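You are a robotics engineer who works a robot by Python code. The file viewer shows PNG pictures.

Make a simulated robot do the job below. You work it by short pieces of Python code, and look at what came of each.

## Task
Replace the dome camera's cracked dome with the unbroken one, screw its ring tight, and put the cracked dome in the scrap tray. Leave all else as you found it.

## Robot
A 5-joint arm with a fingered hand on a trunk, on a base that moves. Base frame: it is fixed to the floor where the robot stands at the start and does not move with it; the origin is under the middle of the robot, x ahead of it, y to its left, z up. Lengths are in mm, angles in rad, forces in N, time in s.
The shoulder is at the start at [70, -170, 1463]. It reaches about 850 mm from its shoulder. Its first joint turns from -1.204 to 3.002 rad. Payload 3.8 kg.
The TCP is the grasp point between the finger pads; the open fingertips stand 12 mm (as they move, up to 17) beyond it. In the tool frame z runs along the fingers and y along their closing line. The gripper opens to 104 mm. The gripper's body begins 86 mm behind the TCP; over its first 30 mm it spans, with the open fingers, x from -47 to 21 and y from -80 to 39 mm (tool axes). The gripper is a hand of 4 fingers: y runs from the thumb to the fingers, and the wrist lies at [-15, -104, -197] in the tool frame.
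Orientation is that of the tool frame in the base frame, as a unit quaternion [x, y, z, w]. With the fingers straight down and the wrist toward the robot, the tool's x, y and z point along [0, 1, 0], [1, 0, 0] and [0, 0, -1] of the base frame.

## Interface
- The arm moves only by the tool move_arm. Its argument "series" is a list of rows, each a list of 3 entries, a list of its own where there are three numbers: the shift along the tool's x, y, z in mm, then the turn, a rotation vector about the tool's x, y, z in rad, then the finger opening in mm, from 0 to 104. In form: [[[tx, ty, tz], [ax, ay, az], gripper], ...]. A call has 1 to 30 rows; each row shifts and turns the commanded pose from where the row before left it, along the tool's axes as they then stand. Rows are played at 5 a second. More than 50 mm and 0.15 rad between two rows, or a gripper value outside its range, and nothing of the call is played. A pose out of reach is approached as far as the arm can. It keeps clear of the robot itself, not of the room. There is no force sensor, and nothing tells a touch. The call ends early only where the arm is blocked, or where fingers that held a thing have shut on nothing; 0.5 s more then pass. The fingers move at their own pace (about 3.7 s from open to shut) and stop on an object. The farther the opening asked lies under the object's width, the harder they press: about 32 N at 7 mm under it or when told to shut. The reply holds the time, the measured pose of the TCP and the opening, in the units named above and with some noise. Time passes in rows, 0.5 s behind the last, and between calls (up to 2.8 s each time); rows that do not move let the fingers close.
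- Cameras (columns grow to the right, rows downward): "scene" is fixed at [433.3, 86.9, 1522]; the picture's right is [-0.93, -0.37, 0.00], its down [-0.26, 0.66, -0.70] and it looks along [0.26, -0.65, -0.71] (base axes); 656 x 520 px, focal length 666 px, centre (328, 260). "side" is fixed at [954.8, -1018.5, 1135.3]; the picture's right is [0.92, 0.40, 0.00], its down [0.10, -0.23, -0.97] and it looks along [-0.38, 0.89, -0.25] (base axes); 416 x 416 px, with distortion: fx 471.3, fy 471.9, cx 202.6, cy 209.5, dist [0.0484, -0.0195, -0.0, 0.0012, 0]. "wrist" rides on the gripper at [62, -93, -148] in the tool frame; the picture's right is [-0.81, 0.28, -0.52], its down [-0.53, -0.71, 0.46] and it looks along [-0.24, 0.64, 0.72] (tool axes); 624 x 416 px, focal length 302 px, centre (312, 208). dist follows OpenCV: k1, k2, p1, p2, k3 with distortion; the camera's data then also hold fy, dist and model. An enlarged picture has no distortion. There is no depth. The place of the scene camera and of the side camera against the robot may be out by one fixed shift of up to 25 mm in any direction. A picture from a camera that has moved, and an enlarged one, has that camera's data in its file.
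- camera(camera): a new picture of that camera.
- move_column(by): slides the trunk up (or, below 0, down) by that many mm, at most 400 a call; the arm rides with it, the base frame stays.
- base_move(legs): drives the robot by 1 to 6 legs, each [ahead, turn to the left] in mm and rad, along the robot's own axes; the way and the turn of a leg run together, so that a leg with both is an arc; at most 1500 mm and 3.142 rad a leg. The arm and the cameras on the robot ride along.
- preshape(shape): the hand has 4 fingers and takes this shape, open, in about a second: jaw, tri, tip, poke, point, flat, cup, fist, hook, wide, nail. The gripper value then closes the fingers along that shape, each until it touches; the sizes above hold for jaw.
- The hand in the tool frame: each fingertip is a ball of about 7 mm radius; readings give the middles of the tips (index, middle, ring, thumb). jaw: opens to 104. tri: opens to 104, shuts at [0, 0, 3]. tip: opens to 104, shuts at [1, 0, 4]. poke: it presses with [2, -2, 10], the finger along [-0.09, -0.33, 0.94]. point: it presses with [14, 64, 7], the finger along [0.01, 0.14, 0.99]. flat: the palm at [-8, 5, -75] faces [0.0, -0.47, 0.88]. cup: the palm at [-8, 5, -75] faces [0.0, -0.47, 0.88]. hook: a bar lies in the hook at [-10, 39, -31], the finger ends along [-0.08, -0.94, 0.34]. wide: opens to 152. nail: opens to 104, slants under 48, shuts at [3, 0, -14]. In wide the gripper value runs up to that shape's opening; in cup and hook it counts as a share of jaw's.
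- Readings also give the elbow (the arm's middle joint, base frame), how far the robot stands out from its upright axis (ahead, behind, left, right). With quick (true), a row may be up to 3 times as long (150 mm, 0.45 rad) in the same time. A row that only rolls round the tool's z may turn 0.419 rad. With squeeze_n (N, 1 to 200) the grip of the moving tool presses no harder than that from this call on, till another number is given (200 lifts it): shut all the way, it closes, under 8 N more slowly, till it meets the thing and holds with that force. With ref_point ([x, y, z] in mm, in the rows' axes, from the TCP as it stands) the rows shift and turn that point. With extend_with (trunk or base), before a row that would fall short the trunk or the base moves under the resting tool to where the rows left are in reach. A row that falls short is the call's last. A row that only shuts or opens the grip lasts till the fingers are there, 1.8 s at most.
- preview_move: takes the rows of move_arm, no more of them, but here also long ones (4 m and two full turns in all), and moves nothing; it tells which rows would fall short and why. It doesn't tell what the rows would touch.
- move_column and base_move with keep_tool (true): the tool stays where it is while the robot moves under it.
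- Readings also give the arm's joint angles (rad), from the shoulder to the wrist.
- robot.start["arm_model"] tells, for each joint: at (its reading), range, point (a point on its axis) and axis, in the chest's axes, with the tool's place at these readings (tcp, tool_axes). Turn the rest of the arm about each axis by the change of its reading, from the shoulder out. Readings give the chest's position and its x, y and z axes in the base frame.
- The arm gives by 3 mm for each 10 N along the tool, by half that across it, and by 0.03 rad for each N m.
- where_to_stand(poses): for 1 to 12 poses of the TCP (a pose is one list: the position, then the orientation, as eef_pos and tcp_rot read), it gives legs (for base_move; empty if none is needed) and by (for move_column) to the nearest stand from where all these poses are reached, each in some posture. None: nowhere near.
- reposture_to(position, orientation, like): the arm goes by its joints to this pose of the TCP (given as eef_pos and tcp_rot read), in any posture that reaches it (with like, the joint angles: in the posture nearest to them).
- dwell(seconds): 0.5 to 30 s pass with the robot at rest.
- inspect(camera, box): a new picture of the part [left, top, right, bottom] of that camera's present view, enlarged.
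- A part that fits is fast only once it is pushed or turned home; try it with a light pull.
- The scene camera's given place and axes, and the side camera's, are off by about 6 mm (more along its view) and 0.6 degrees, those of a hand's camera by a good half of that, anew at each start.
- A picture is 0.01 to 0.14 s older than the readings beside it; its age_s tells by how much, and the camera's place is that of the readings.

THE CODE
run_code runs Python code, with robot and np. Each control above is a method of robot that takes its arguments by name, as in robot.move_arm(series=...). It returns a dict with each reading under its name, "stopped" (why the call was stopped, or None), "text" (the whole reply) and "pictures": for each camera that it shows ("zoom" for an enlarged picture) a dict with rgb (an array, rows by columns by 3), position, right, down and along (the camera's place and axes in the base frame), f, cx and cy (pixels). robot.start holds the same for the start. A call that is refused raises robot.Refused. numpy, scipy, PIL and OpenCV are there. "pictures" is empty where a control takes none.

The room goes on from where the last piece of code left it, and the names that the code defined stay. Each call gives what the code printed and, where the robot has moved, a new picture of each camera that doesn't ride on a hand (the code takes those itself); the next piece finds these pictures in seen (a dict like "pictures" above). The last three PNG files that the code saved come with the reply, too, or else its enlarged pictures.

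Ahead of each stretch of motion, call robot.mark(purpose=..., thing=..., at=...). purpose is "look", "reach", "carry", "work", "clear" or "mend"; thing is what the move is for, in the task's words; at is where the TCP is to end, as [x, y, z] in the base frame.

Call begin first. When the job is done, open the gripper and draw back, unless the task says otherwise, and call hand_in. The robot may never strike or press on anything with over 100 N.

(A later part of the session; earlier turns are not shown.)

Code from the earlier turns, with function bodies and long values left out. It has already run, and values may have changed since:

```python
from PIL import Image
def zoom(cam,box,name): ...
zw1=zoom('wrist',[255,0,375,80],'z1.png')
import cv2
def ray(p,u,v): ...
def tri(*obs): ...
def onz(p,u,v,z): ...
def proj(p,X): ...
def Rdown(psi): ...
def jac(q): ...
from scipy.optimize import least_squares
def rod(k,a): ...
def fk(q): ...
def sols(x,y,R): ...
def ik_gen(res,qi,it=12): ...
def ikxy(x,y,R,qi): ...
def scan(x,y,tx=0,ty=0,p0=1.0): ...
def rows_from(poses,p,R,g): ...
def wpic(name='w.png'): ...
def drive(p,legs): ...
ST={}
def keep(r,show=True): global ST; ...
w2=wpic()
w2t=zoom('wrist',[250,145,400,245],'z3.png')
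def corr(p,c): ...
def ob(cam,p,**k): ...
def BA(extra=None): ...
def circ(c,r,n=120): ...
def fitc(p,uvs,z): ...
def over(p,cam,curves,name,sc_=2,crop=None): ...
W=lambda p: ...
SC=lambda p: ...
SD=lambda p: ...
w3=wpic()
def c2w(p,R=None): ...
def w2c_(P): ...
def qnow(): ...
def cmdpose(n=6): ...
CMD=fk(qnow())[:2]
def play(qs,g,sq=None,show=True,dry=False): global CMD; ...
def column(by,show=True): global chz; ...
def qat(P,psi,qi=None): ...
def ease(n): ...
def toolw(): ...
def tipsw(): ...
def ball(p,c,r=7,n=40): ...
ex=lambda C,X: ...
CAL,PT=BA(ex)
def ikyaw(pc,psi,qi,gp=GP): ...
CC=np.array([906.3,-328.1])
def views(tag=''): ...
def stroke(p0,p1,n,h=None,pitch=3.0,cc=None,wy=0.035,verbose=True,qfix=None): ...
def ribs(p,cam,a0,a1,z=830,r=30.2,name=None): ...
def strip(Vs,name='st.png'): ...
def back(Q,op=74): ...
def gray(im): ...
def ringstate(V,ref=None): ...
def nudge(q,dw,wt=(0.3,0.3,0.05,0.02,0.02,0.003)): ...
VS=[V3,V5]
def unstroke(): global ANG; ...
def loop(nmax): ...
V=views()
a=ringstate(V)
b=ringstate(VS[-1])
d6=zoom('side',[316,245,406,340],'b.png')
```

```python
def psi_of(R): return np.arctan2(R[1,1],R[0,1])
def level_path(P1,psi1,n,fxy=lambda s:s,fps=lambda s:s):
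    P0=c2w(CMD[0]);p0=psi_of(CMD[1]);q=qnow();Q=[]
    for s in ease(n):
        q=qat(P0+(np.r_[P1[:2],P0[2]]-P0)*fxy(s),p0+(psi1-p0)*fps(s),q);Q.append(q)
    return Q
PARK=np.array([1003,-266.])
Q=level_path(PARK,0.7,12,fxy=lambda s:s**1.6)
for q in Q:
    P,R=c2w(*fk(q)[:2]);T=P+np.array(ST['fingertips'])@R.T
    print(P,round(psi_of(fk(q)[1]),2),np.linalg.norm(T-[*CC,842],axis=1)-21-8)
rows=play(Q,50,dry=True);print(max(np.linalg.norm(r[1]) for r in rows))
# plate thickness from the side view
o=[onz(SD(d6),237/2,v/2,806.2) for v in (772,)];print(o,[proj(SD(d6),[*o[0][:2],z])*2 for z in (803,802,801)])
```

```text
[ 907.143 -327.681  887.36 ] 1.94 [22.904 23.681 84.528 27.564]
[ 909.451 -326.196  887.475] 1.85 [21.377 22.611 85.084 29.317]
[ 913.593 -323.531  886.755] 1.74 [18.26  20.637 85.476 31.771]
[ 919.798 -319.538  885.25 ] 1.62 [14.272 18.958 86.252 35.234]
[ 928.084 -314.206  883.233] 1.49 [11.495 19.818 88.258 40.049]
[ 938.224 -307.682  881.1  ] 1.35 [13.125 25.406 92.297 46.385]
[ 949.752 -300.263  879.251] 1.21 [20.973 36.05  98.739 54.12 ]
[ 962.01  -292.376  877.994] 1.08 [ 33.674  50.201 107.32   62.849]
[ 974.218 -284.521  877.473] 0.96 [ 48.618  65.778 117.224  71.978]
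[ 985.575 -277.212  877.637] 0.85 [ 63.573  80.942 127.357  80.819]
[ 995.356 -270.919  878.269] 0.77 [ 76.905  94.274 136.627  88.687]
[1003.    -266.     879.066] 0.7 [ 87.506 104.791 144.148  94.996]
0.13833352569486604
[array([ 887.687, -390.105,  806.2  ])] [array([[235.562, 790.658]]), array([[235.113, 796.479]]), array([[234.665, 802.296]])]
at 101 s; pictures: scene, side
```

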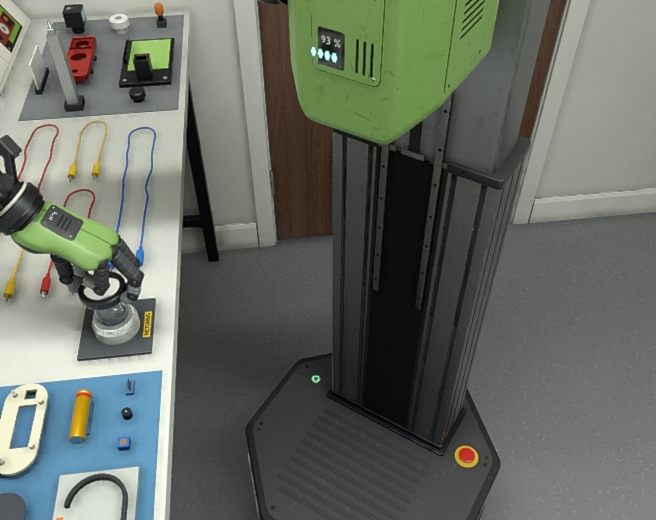

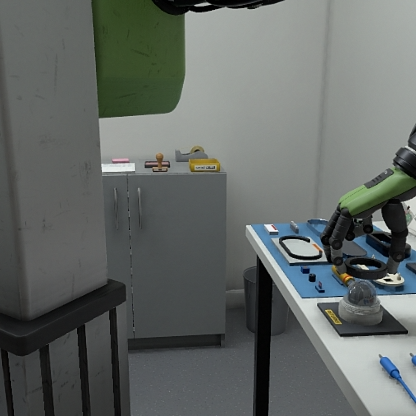

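```python
robot.mark(purpose='carry',thing="dome camera's ring",at=[1003,-266,812])
r=play(Q,50)
r=column(812.3-c2w(CMD[0])[2])
def big(p,name,k=2): Image.fromarray(cv2.resize(p['rgb'],None,fx=k,fy=k,interpolation=cv2.INTER_CUBIC)).save(name)
s7=zoom('scene',[0,270,160,390],'b.png');d7=zoom('side',[326,255,416,345],'b.png');w7=zoom('wrist',[190,175,430,355],'b.png')
big(s7,'z1.png',1.5);big(d7,'z2.png');big(w7,'z3.png',1.3)
```

```text
{'time': 104.0, 'stopped': None, 'eef_pos': [1003.9, -267.0, 879.0], 'tcp_rot': [-0.259, 0.966, 0.0, 0.0], 'grip_width': 51.9, 'fingertips': [[9.1, 31.8, 4.6], [-9.4, 32.6, 4.4], [-24.9, -4.8, -65.2], [-0.1, -36.8, 3.2]], 'joint angles': [-0.911, 1.885, 0.0, 1.977, 0.0, 0.012, 1.323], 'robot x, y, heading': [609.5, -587.9, 1.399], 'chest position': [610.0, -591.9, 1266.5]}
  lag [2.382 1.035 0.14 ] [-0.001 -0.    -0.003] grip 51.9 stopped None
{'time': 105.4, 'stopped': None, 'eef_pos': [1003.8, -265.3, 812.9], 'tcp_rot': [-0.26, 0.966, 0.0, 0.0], 'grip_width': 51.9, 'fingertips': [[9.1, 31.8, 4.6], [-8.8, 31.3, 3.7], [-24.9, -4.8, -65.2], [-0.1, -36.8, 3.2]], 'joint angles': [-0.909, 1.888, 0.0, 1.979, 0.0, 0.014, 1.325], 'robot x, y, heading': [609.5, -587.9, 1.399], 'chest position': [608.9, -591.3, 1197.7]}
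  chz 1199.8095573587784 1197.7 [-652.0, 288.0] tcp [1004.099 -264.27   813.574] None
at 105 s; pictures: scene, side, z1.png, z2.png, z3.png
```

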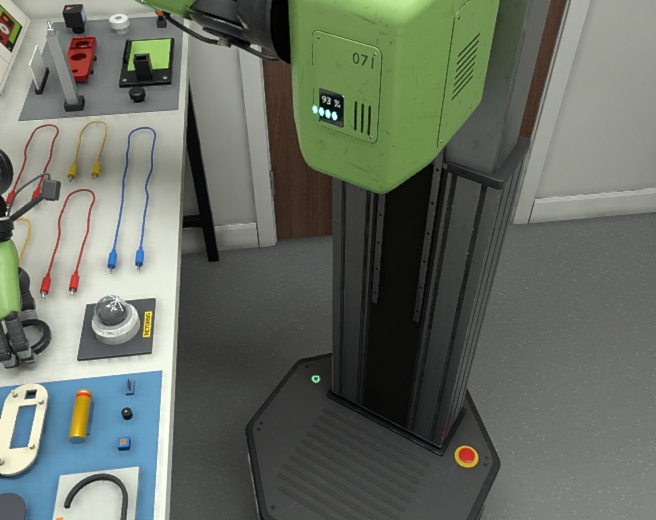

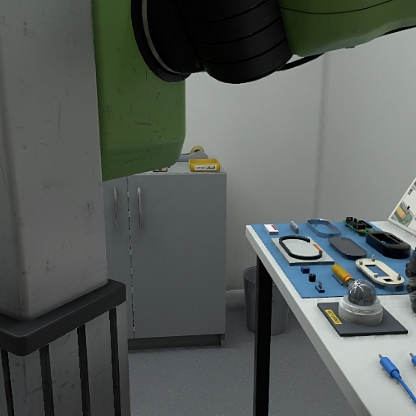

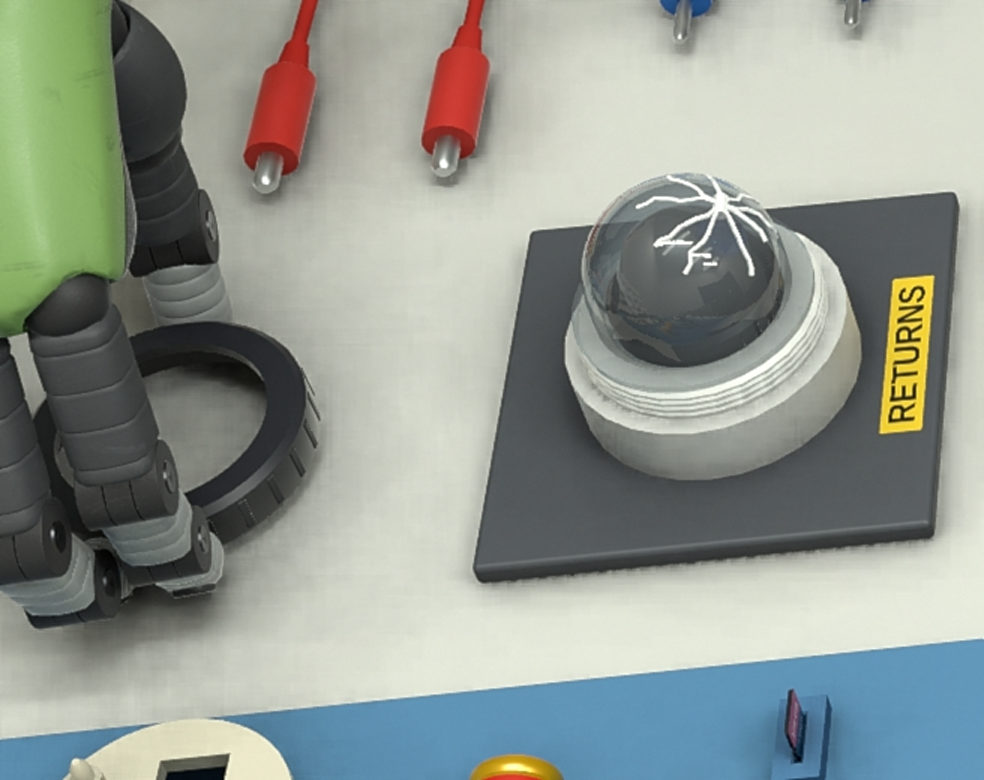

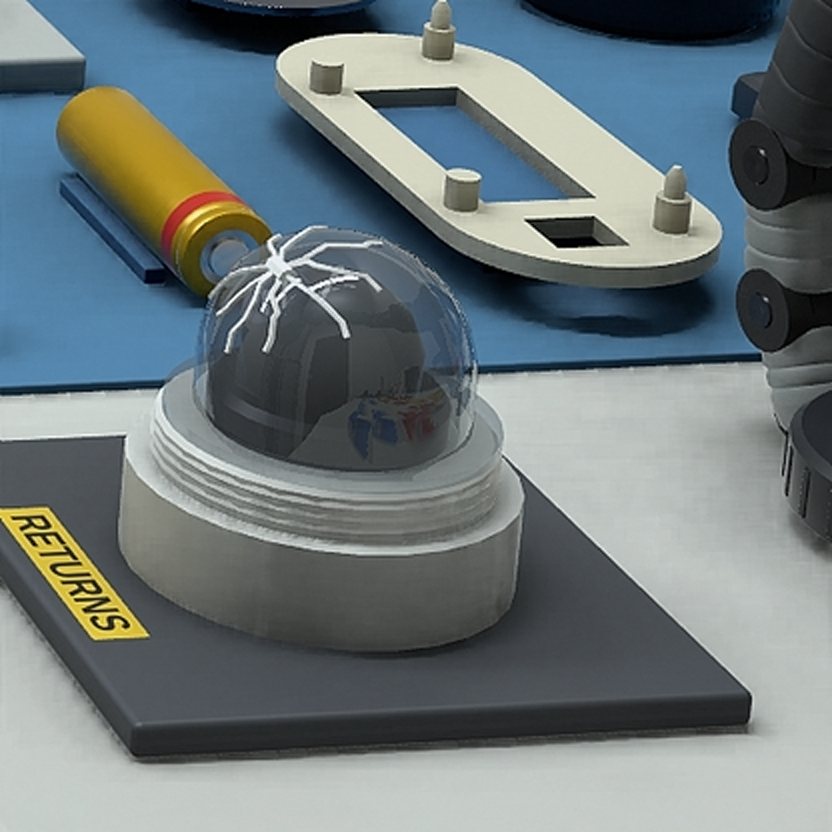

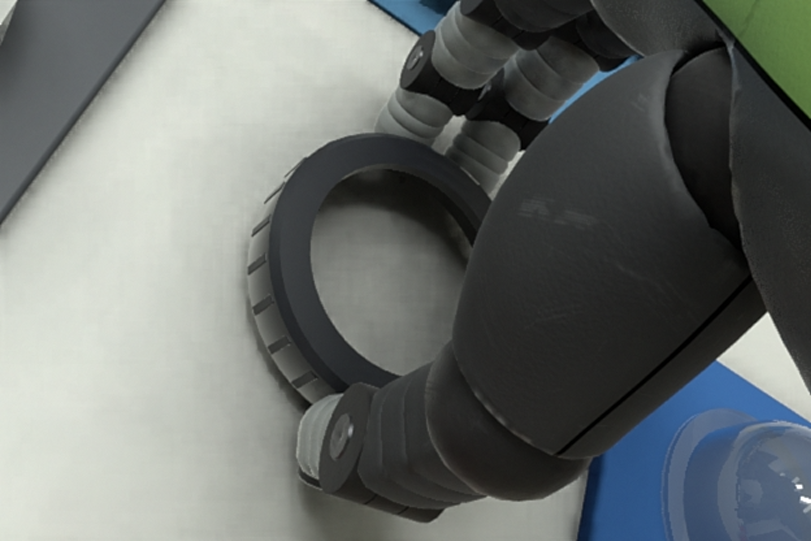

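```python
robot.mark(purpose='clear',thing="dome camera's ring",at=[1003,-266,844])
r=play([CMD],74)
w8=zoom('wrist',[190,175,430,355],'b.png');s8=zoom('scene',[0,270,160,390],'b.png');d8=zoom('side',[326,255,416,345],'b.png')
def fitsph(*sets,r0=21):
    def f(v):
        o=[]
        for p,uvs in sets:
            for u,w in uvs:
                a,d=ray(p,u,w);e=v[:3]-a;o.append(np.linalg.norm(e-d*(e@d))-v[3])
        return o
    s=least_squares(f,[906,-328,843,21]);return s.x,np.abs(s.fun).max()
sp,e=fitsph((SD(d7),np.array([(196,345),(215,292),(340,228),(400,242),(450,283),(476,340)])/2),(SC(s7),np.array([(582,270),(597,218),(640,181),(685,172),(740,188),(778,228)])/1.5));print(sp,e)
cs=lambda p:[ball(p,sp[:3],sp[3],60),circ([sp[0],sp[1],833.5],25.6,70),circ([*CC,824],30,70)]
over(s8,'scene',cs(s8),'z1.png');over(d8,'side',cs(d8),'z2.png');big(w8,'z3.png',1.3)
Q=level_path(sp[:2],0.7,6)
print([c2w(fk(q)[0]) for q in Q])
```

```text
{'time': 106.9, 'stopped': None, 'eef_pos': [1004.1, -265.5, 812.5], 'tcp_rot': [-0.26, 0.966, 0.0, 0.0], 'grip_width': 75.7, 'fingertips': [[8.3, 44.3, 3.7], [-9.1, 44.8, 3.5], [-24.7, -6.5, -56.2], [0.4, -46.5, 3.5]], 'joint angles': [-0.909, 1.887, 0.0, 1.979, 0.0, 0.014, 1.325], 'robot x, y, heading': [609.5, -587.9, 1.399], 'chest position': [609.2, -591.3, 1197.7]}
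  lag [1.09  1.601 1.174] [-0.     0.002 -0.001] grip 75.7 stopped None
[ 907.521 -327.977  841.109   20.774] 0.33573822914920015
[array([ 991.845, -273.241,  809.633]), array([ 975.152, -284.077,  807.029]), array([ 955.261, -296.988,  806.101]), array([ 935.369, -309.9  ,  807.608]), array([ 918.676, -320.736,  810.864]), array([ 907.521, -327.977,  814.135])]
at 107 s; pictures: scene, side, z1.png, z2.png, z3.png
```

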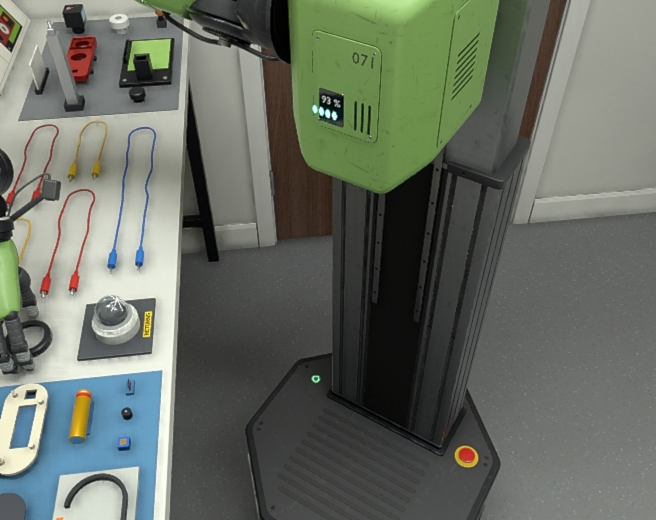

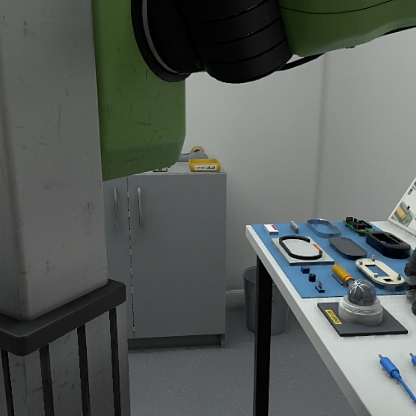

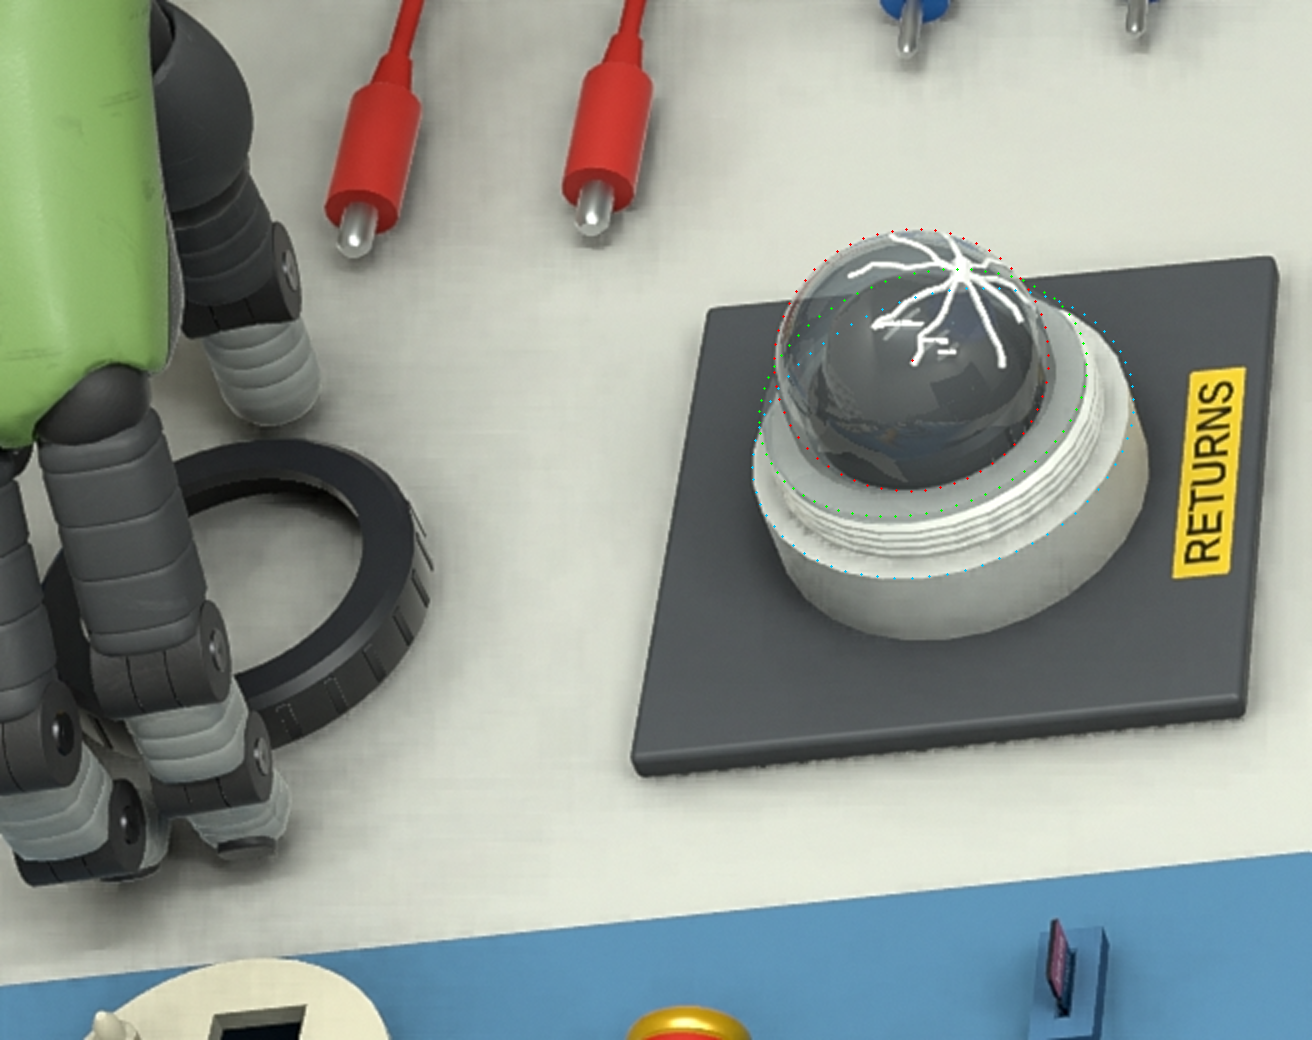

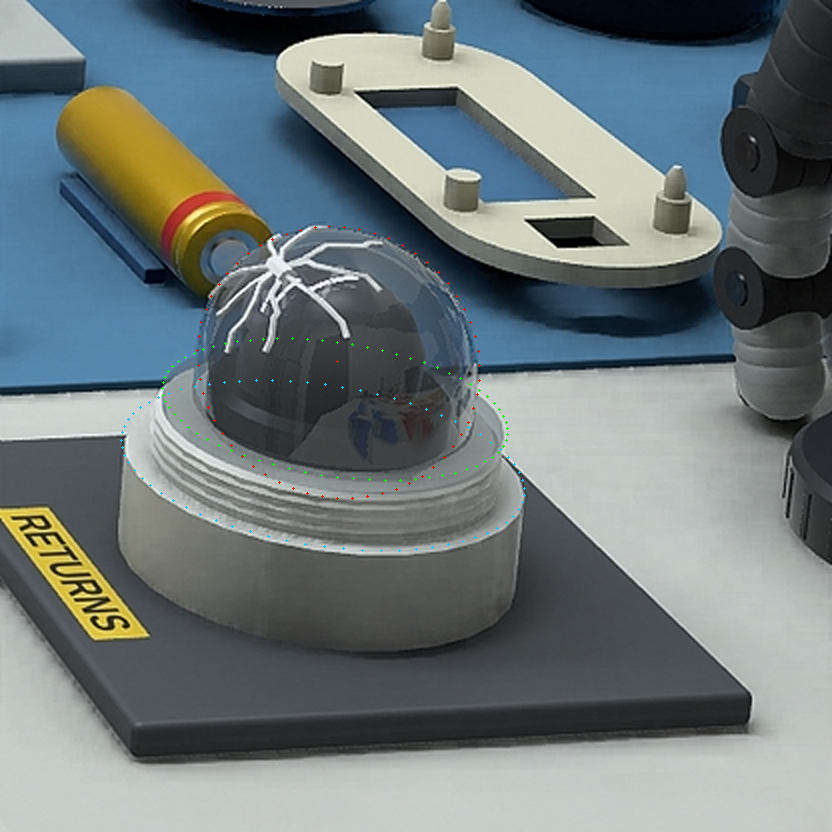

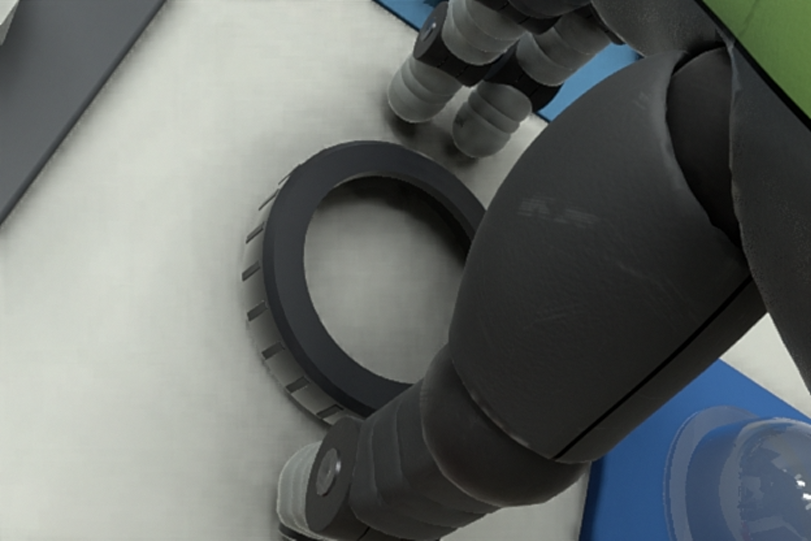

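```python
robot.mark(purpose='reach',thing="cracked dome",at=[907,-328,844])
Q=level_path([907.2,-328.0],0.7,6)
r=column(844.5-c2w(fk(Q[-1])[0])[2])
r=play(Q,[74,74,74,70,66,62])
def check(extra=lambda p:[],boxes=([55,265,175,360],[324,256,400,332],[190,175,430,355])):
    T=tipsw();o=[]
    for c,b,n in zip(('scene','side','wrist'),boxes,('z1.png','z2.png','z3.png')):
        p=zoom(c,b,'b.png');o.append(p)
        over(p,c,[ball(p,T[i]) for i in (0,1,3)]+extra(p),n,2 if c=='side' else 1.5)
    return o
V9=check()
```

```text
{'time': 107.9, 'stopped': None, 'eef_pos': [1005.2, -265.3, 841.9], 'tcp_rot': [-0.26, 0.966, 0.0, 0.0], 'grip_width': 75.3, 'fingertips': [[8.3, 44.3, 3.7], [-9.0, 44.1, 3.8], [-25.3, -6.9, -54.6], [0.4, -46.5, 3.5]], 'joint angles': [-0.911, 1.887, 0.0, 1.977, 0.0, 0.014, 1.325], 'robot x, y, heading': [609.5, -587.9, 1.399], 'chest position': [611.1, -590.3, 1228.9]}
  chz 1229.92168724979 1228.9 [-682.0, 258.0] tcp [1004.917 -264.867  842.845] None
{'time': 109.5, 'stopped': None, 'eef_pos': [906.6, -326.8, 844.2], 'tcp_rot': [-0.259, 0.966, 0.0, 0.001], 'grip_width': 61.7, 'fingertips': [[8.3, 38.0, 3.8], [-8.9, 37.8, 3.8], [-25.3, -6.9, -54.6], [0.1, -38.9, 2.7]], 'joint angles': [-0.963, 1.77, 0.0, 2.36, 0.0, -0.384, 1.197], 'robot x, y, heading': [609.5, -587.9, 1.399], 'chest position': [610.7, -590.6, 1228.9]}
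  lag [-0.162  0.502  0.663] [-0.001 -0.    -0.002] grip 61.7 stopped None
at 110 s; pictures: scene, side, z2.png, b.png, z3.png
```

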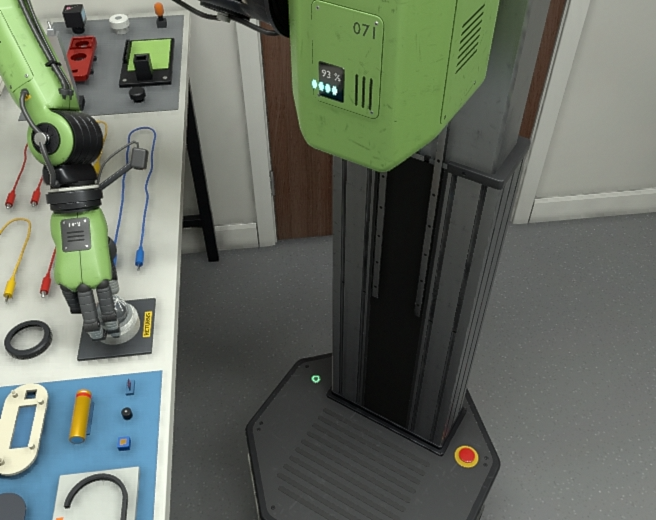

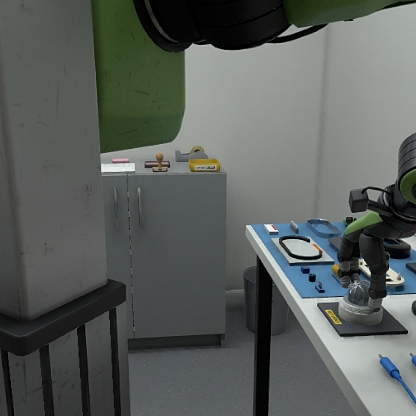

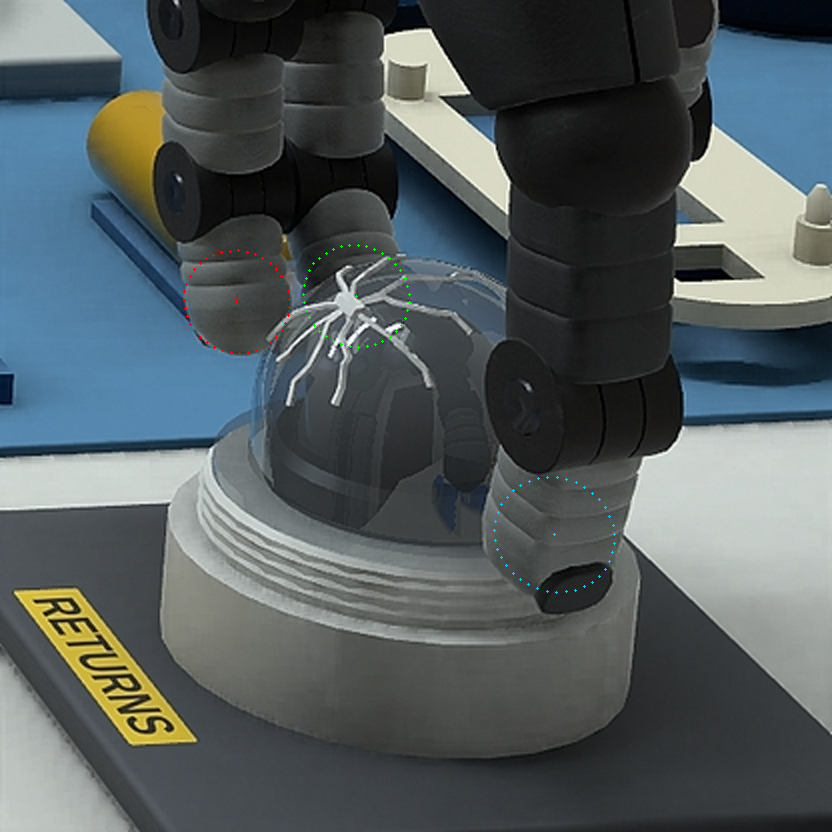

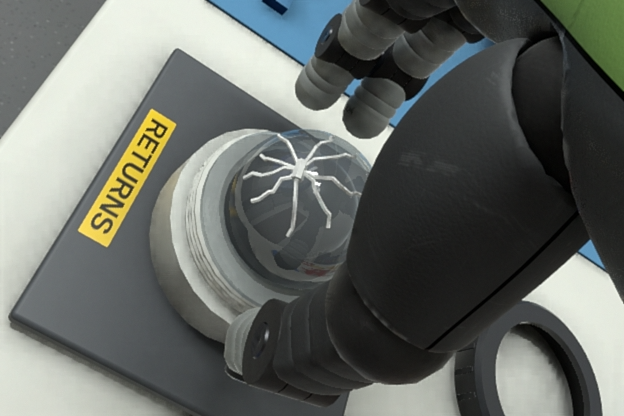

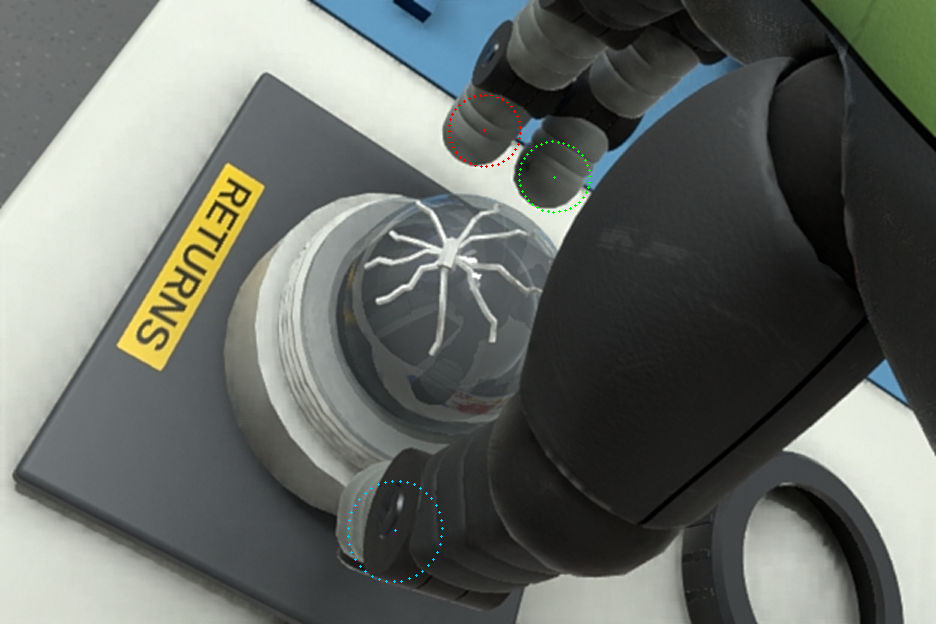

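```python
b1=onz(W(w2t),93,156,801.5);b2=onz(W(w2t),200,386,801.5);print(b1,b2)
for z in (825,830,835):
    print(z,[onz(W(w2t),u,v,z)[:2] for u,v in [(122,109),(238,361),(336,83)]])
print('board foot',onz(W(w2t),76,95,801))
robot.mark(purpose='carry',thing="cracked dome",at=[1190,-165,818])
r=play([CMD],32,sq=12)
V10=check()
r=column(42)
V11=check(boxes=([45,245,185,360],[314,240,410,336],[150,175,470,390]))
```

```text
[1131.32  -146.072  801.5  ] [1182.484 -236.494  801.5  ]
825 [array([1132.467, -137.596]), array([1185.696, -235.274]), array([1237.046,  -80.191])]
830 [array([1130.291, -141.907]), array([1182.785, -238.235]), array([1233.425,  -85.296])]
835 [array([1128.115, -146.218]), array([1179.873, -241.197]), array([1229.804,  -90.4  ])]
board foot [1121.965 -118.05   801.   ]
{'time': 110.8, 'stopped': None, 'eef_pos': [906.6, -326.5, 844.4], 'tcp_rot': [-0.26, 0.966, 0.0, 0.0], 'grip_width': 35.5, 'fingertips': [[8.7, 23.7, 3.6], [-8.7, 24.0, 3.1], [-24.8, -6.9, -61.2], [-0.6, -26.0, 2.8]], 'joint angles': [-0.963, 1.773, 0.0, 2.358, 0.0, -0.38, 1.199], 'robot x, y, heading': [609.5, -587.9, 1.399], 'chest position': [610.7, -590.5, 1228.9]}
  lag [-0.078  0.767  0.667] [-0.002  0.001 -0.   ] grip 35.5 stopped None
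{'time': 112.0, 'stopped': None, 'eef_pos': [906.0, -326.6, 885.4], 'tcp_rot': [-0.259, 0.966, -0.001, 0.0], 'grip_width': 35.5, 'fingertips': [[9.2, 24.9, 4.3], [-9.3, 25.0, 2.7], [-25.3, -4.7, -65.8], [-0.2, -24.7, 3.5]], 'joint angles': [-0.963, 1.773, 0.0, 2.358, 0.0, -0.38, 1.199], 'robot x, y, heading': [609.5, -587.9, 1.399], 'chest position': [611.1, -590.4, 1270.9]}
  chz 1271.92168724979 1270.9 [-724.0, 216.0] tcp [ 907.122 -327.233  887.167] None
at 112 s; pictures: scene, side, z2.png, b.png, z3.png
```

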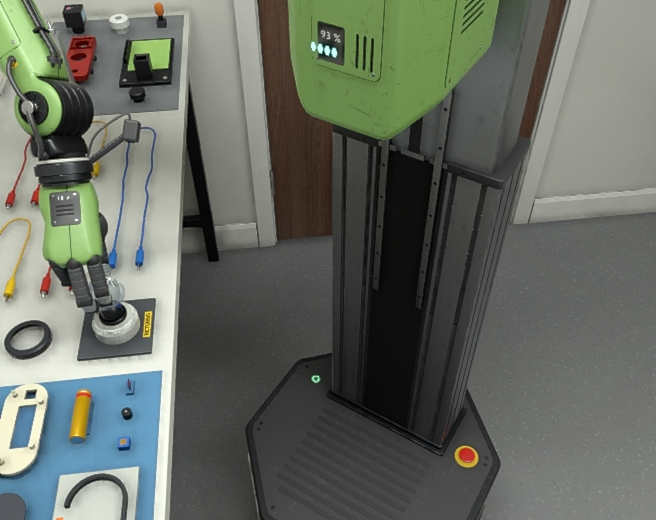

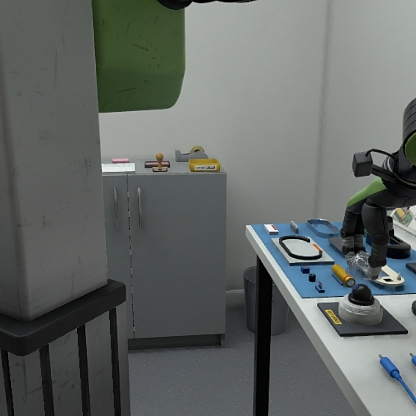

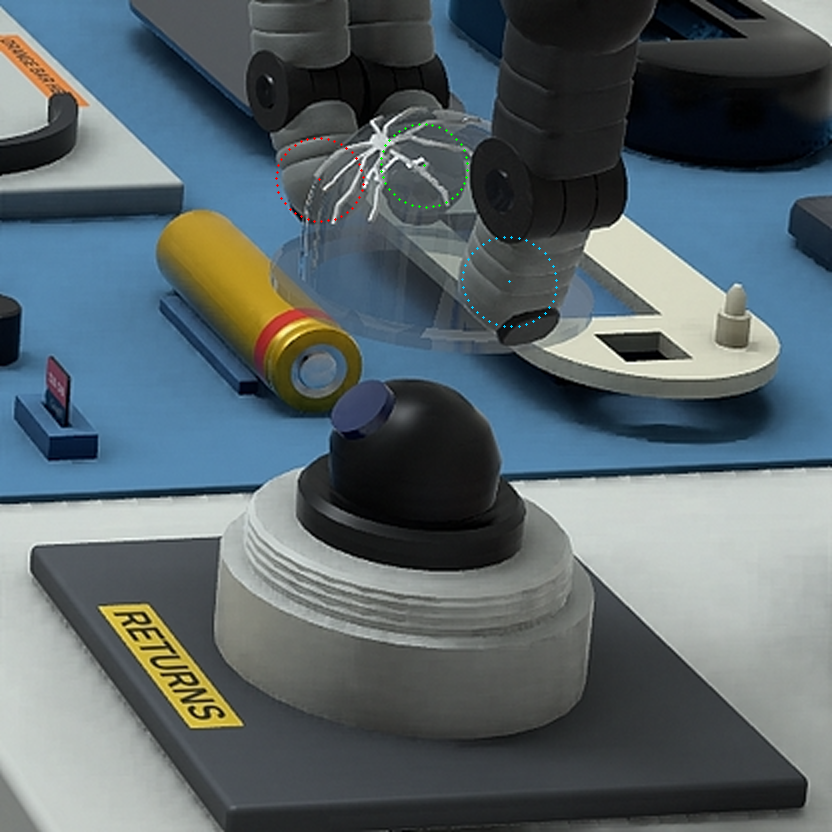

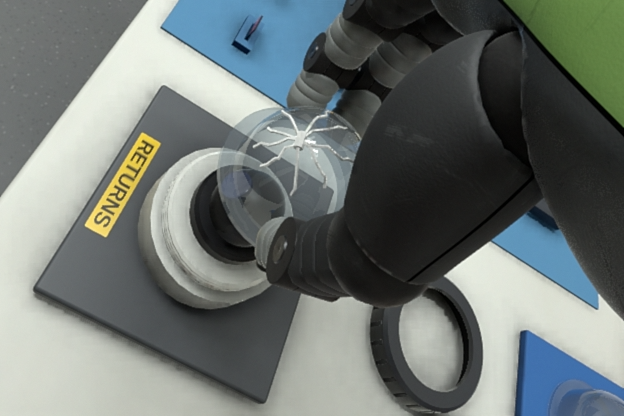

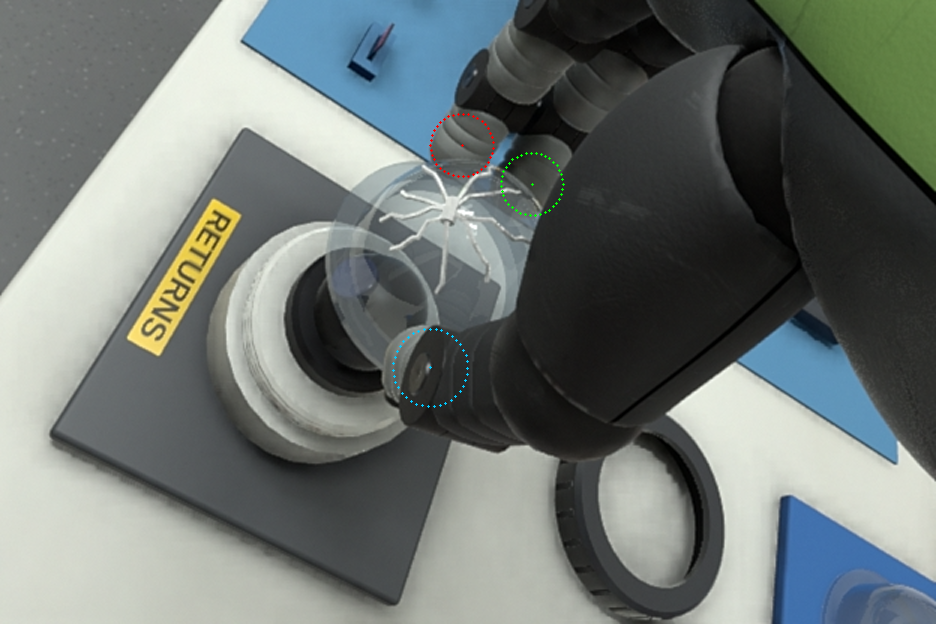

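```python
N=np.array([np.cos(.505),np.sin(.505),0]);E_=np.array([-np.sin(.505),np.cos(.505),0])
def tb(P): P=np.array(P)-[*CC,0];return np.round(np.c_[np.atleast_2d(P)@N,np.atleast_2d(P)@E_,np.atleast_2d(P)[:,2]])
b=onz(W(zw1),495,180,801);print('clock',tb(onz(W(zw1),337,98,801)),tb(b),[(z,proj(W(zw1),[*b[:2],z])) for z in (860,875,890)])
print('clock w3',[tb(onz(W(w3),u,v,880)) for u,v in [(412,388),(450,372),(417,295)]])
print('tray',tb([[1130,-143,831],[1182,-239,831],[1233,-86,831]]),'board',tb([1122,-118,801]))
print('board top',[ (tb(X),e) for X,e in [tri((W(w2),433,55),(W(w3),493,135))]], tb(onz(W(w2),433,55,1000)),tb(onz(W(w2),433,55,1030)))
TR=np.r_[CC,0]+N*330+E_*(-4);print(TR)
hand=np.array([[x,y,z] for x,y,z in [(20,50,-30),(-20,55,-30),(-40,20,-55),(24,39,-90),(-47,39,-90),(-47,-80,-90),(21,-80,-90),(10,-45,-10),(-10,-45,-10),(75,-105,-135),(-55,-104,-160),(-15,-150,-170)]],float)
for ps in (-0.3,-0.15,0,0.2):
    try:
        q=qat(TR,ps);P,R=c2w(*fk(q)[:2]);P[2]=817
        print(ps,q,fk(q)[0]);print(tb(P+hand@R.T).T)
    except Exception as e: print(ps,'no')
```

```text
clock [[333. -87. 801.]] [[ 336. -205.  801.]] [(860, array([[556.387,  92.348]])), (875, array([[572.917,  68.746]])), (890, array([[589.847,  44.572]]))]
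clock w3 [array([[ 315., -182.,  880.]]), array([[ 395., -191.,  880.]]), array([[394., -84., 880.]])]
tray [[285.  54. 831.]
 [284. -55. 831.]
 [403.  54. 831.]] board [[290.  80. 801.]]
board top [(array([[ 410.,   66., 1071.]]), [0.1, 0.1])] [[ 658.  191. 1000.]] [[ 553.  138. 1030.]]
[1197.043 -171.944    0.   ]
-0.3 [-1.068  2.161  1.513 -0.158  2.414] [ 511.85  -506.1   -366.246]
[[ 360.  387.  369.  349.  389.  290.  252.  287.  298.  201.  275.  214.]
 [  41.   10.  -26.   38.  -21.  -88.  -31.  -21.  -37.   -1. -108. -100.]
 [ 847.  847.  872.  907.  907.  907.  907.  827.  827.  952.  977.  987.]]
-0.15 [-0.983  2.102  1.497 -0.031  2.225] [ 511.85  -506.1   -345.789]
[[ 353.  384.  372.  342.  391.  303.  257.  290.  304.  202.  291.  230.]
 [  45.   19.  -20.   40.  -12.  -93.  -43.  -27.  -42.  -20. -115. -117.]
 [ 847.  847.  872.  907.  907.  907.  907.  827.  827.  952.  977.  987.]]
0 [-0.925  2.066  1.461  0.11   2.067] [ 511.85  -506.1   -328.658]
[[ 346.  380.  374.  336.  391.  317.  264.  294.  310.  206.  308.  248.]
 [  48.   26.  -13.   41.   -3.  -96.  -53.  -33.  -45.  -39. -120. -130.]
 [ 847.  847.  872.  907.  907.  907.  907.  827.  827.  952.  977.  987.]]
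0.2 [-0.872  2.048  1.392  0.314  1.891] [ 511.85  -506.1   -305.558]
[[ 335.  373.  375.  327.  390.  335.  275.  300.  318.  215.  331.  275.]
 [  50.   36.   -5.   42.    9.  -97.  -65.  -39.  -49.  -63. -122. -144.]
 [ 847.  847.  872.  907.  907.  907.  907.  827.  827.  952.  977.  987.]]
at 112 s; pictures: none, as the robot has not moved
```

```python
TR=np.r_[CC,0]+N*342+E_*(-2);print(TR)
Q=level_path(TR,-0.22,12)
for q in Q: print(tb(c2w(fk(q)[0])),q)
rows=play(Q,32,dry=True);print(max(np.linalg.norm(r[1]) for r in rows),max(np.linalg.norm(r[0]) for r in rows))
```

```text
[1206.577 -164.388    0.   ]
[[ 18.  -0. 882.]] [-0.955  1.761  2.313 -0.36   1.227]
[[ 41.  -1. 878.]] [-0.943  1.76   2.256 -0.336  1.279]
[[ 68.  -1. 876.]] [-0.929  1.767  2.189 -0.31   1.35 ]
[[100.  -1. 875.]] [-0.914  1.784  2.116 -0.284  1.439]
[[135.  -1. 878.]] [-0.902  1.813  2.036 -0.258  1.545]
[[171.  -1. 883.]] [-0.896  1.855  1.953 -0.232  1.666]
[[208.  -1. 891.]] [-0.9    1.907  1.866 -0.205  1.795]
[[242.  -2. 900.]] [-0.913  1.963  1.776 -0.174  1.925]
[[274.  -2. 908.]] [-0.936  2.019  1.686 -0.14   2.05 ]
[[302.  -2. 915.]] [-0.965  2.07   1.6   -0.106  2.161]
[[325.  -2. 921.]] [-0.995  2.112  1.522 -0.073  2.254]
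[[342.  -2. 925.]] [-1.022  2.143  1.459 -0.045  2.326]
0.09786171477062608 37.071845745634654
at 112 s; pictures: scene, side
```

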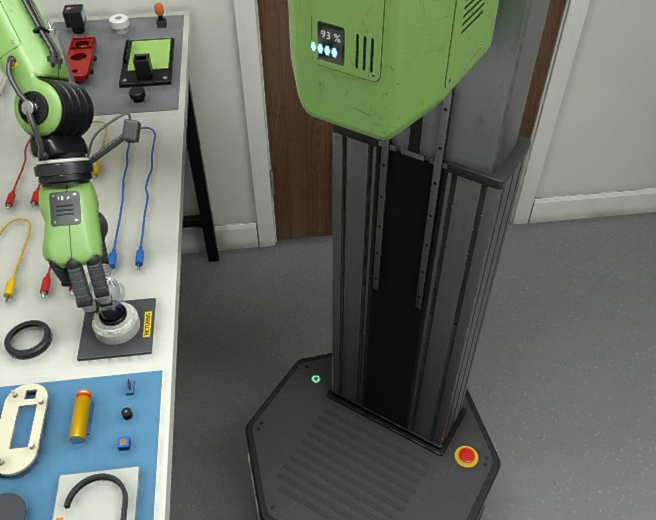

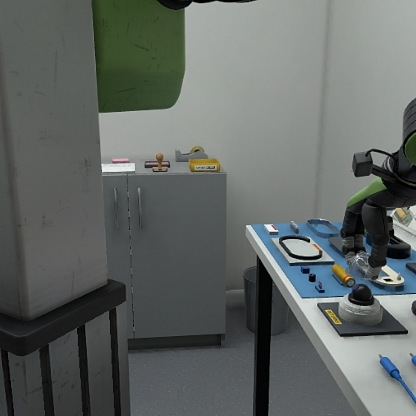

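```python
robot.mark(purpose='carry',thing="cracked dome",at=[1207,-164,817])
r=play(Q,32)
w12=wpic();w12z=zoom('wrist',[40,190,380,416],'b.png')
P,R=toolw()
over(w12z,'wrist',[circ([*P[:2],804],26,60),[[1130,-143,831],[1182,-239,831],[1233,-86,831]],[PT[k] for k in 'EFGH']],'z1.png')
```

```text
{'time': 114.7, 'stopped': None, 'eef_pos': [1206.7, -165.8, 924.6], 'tcp_rot': [0.195, 0.981, -0.001, 0.001], 'grip_width': 35.5, 'fingertips': [[9.2, 24.9, 4.3], [-9.3, 25.0, 2.7], [-25.3, -4.7, -65.8], [-0.2, -24.7, 3.5]], 'joint angles': [-1.025, 2.143, 0.0, 1.463, 0.0, -0.054, 2.323], 'robot x, y, heading': [609.5, -587.9, 1.399], 'chest position': [610.7, -589.2, 1272.1]}
  lag [-0.05  -0.962 -1.575] [-0.001 -0.005 -0.   ] grip 35.5 stopped None
at 115 s; pictures: scene, side, w.png, b.png, z1.png
```

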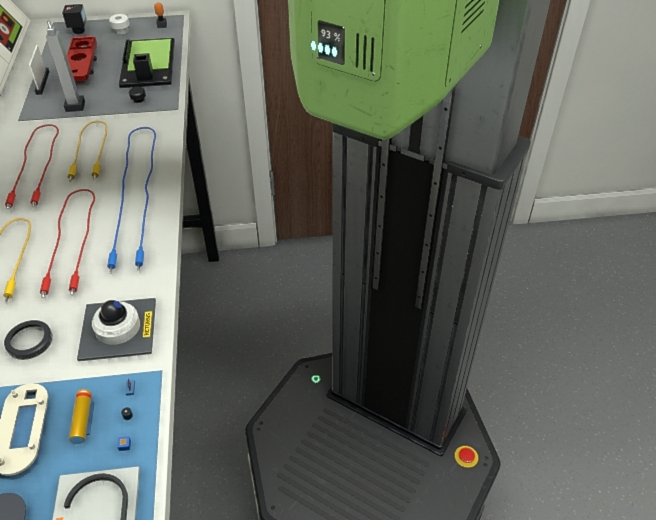

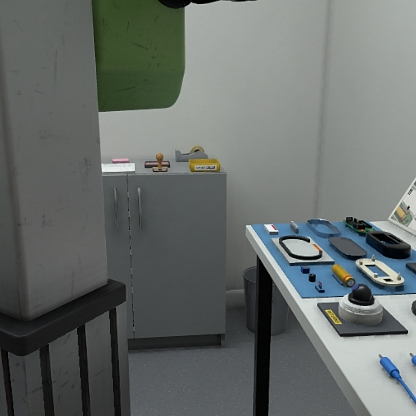

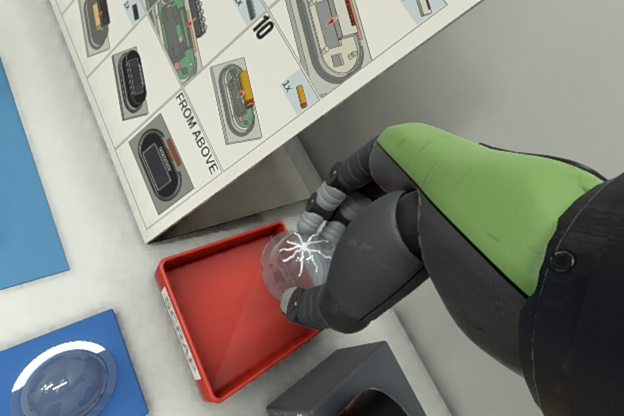

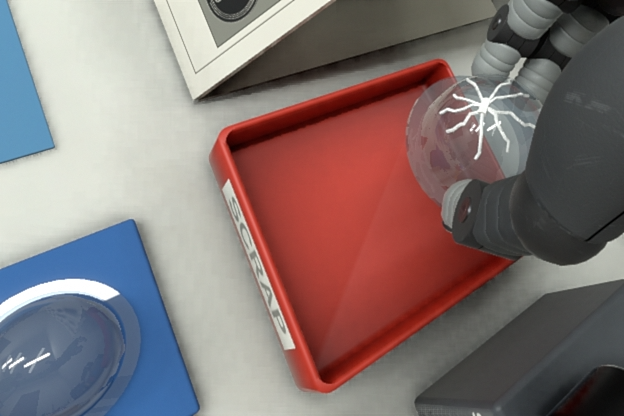

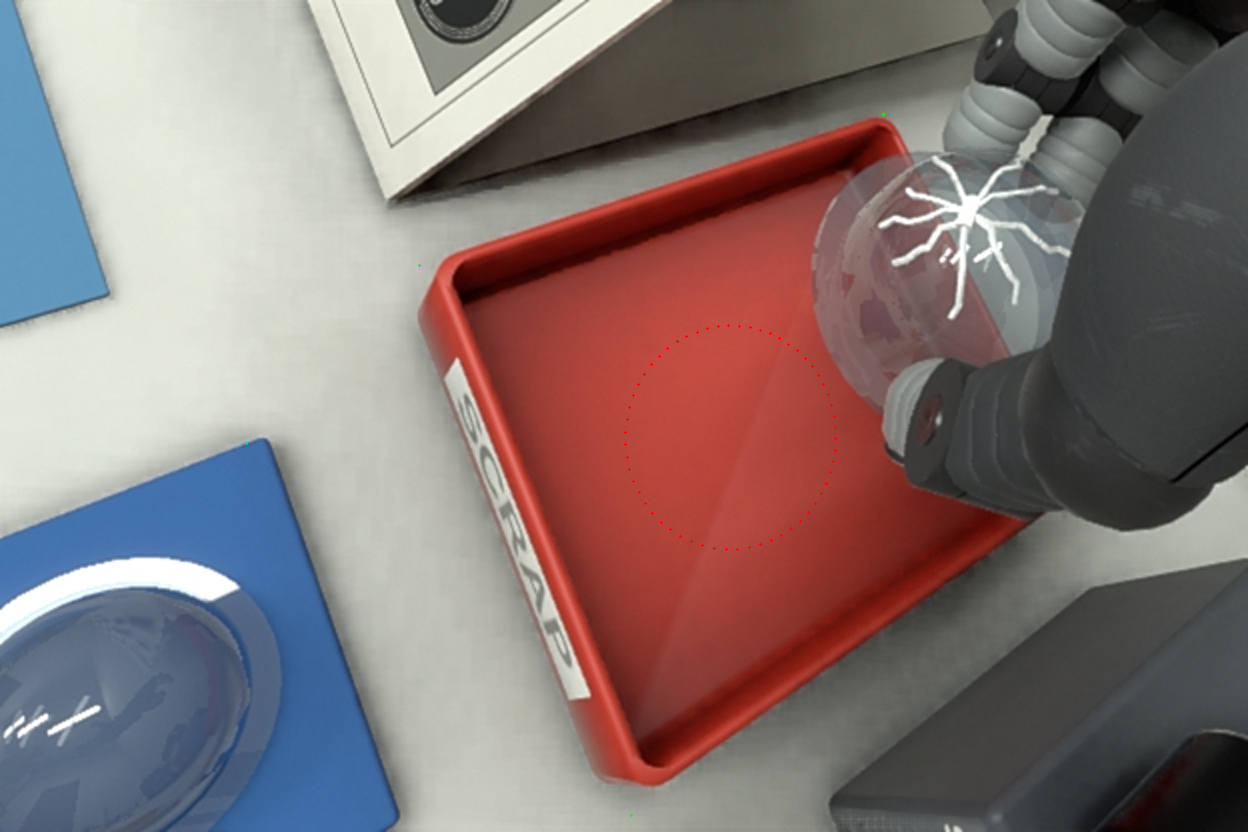

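```python
print('floor',tri((W(w2t),303,121),(W(w12z),423,84)),'rim',tri((W(w2t),124,109),(W(w12z),222,129)))
robot.mark(purpose='carry',thing="cracked dome",at=[1207,-164,817])
r=column(817.5-924.2)
w13=zoom('wrist',[190,175,430,355],'z1.png')
robot.mark(purpose='clear',thing="cracked dome",at=[1207,-164,880])
r=play([CMD],60)
w14=zoom('wrist',[190,175,430,355],'z2.png');w14f=wpic()
SP=np.array([1096.,-221.3])
for ps in (0.2,0.4,0.6):
    Q=level_path(SP,ps,7);print(ps,[tb(c2w(fk(q)[0]))[0] for q in Q])
```

```text
floor (array([1233.661,  -89.803,  803.736]), [1.1, 1.1]) rim (array([1133.821, -138.342,  825.506]), [1.0, 1.0])
{'time': 116.5, 'stopped': None, 'eef_pos': [1205.8, -163.7, 817.5], 'tcp_rot': [0.193, 0.981, 0.001, 0.002], 'grip_width': 36.0, 'fingertips': [[8.7, 24.6, 4.2], [-9.1, 23.8, 2.6], [-25.3, -4.7, -65.8], [-0.2, -24.7, 3.5]], 'joint angles': [-1.021, 2.145, 0.0, 1.463, 0.0, -0.054, 2.321], 'robot x, y, heading': [609.5, -587.9, 1.399], 'chest position': [611.6, -590.9, 1164.8]}
  chz 1165.22168724979 1164.8 [-617.0, 323.0] tcp [1206.519 -163.38   819.051] None
{'time': 117.8, 'stopped': None, 'eef_pos': [1205.3, -165.1, 817.5], 'tcp_rot': [0.193, 0.981, 0.001, 0.001], 'grip_width': 58.9, 'fingertips': [[9.5, 36.9, 4.3], [-8.0, 36.7, 3.4], [-25.2, -6.9, -55.8], [-0.6, -37.8, 3.1]], 'joint angles': [-1.021, 2.142, 0.0, 1.468, 0.0, -0.058, 2.32], 'robot x, y, heading': [609.5, -587.9, 1.399], 'chest position': [612.0, -591.0, 1164.8]}
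  lag [-1.019 -0.34  -0.69 ] [ 0.001 -0.006  0.002] grip 58.9 stopped None
0.2 [array([330.,  -2., 817.]), array([313.,  -1., 814.]), array([291.,  -0., 809.]), array([268.,   0., 804.]), array([247.,   1., 798.]), array([230.,   1., 794.]), array([218.,   2., 791.])]
0.4 [array([330.,  -2., 819.]), array([313.,  -1., 818.]), array([291.,  -0., 815.]), array([268.,   0., 810.]), array([247.,   1., 805.]), array([230.,   1., 801.]), array([218.,   2., 798.])]
0.6 [array([330.,  -2., 822.]), array([313.,  -1., 823.]), array([291.,  -0., 822.]), array([268.,   0., 818.]), array([247.,   1., 814.]), array([230.,   1., 810.]), array([218.,   2., 808.])]
at 118 s; pictures: scene, side, z1.png, z2.png, w.png
```

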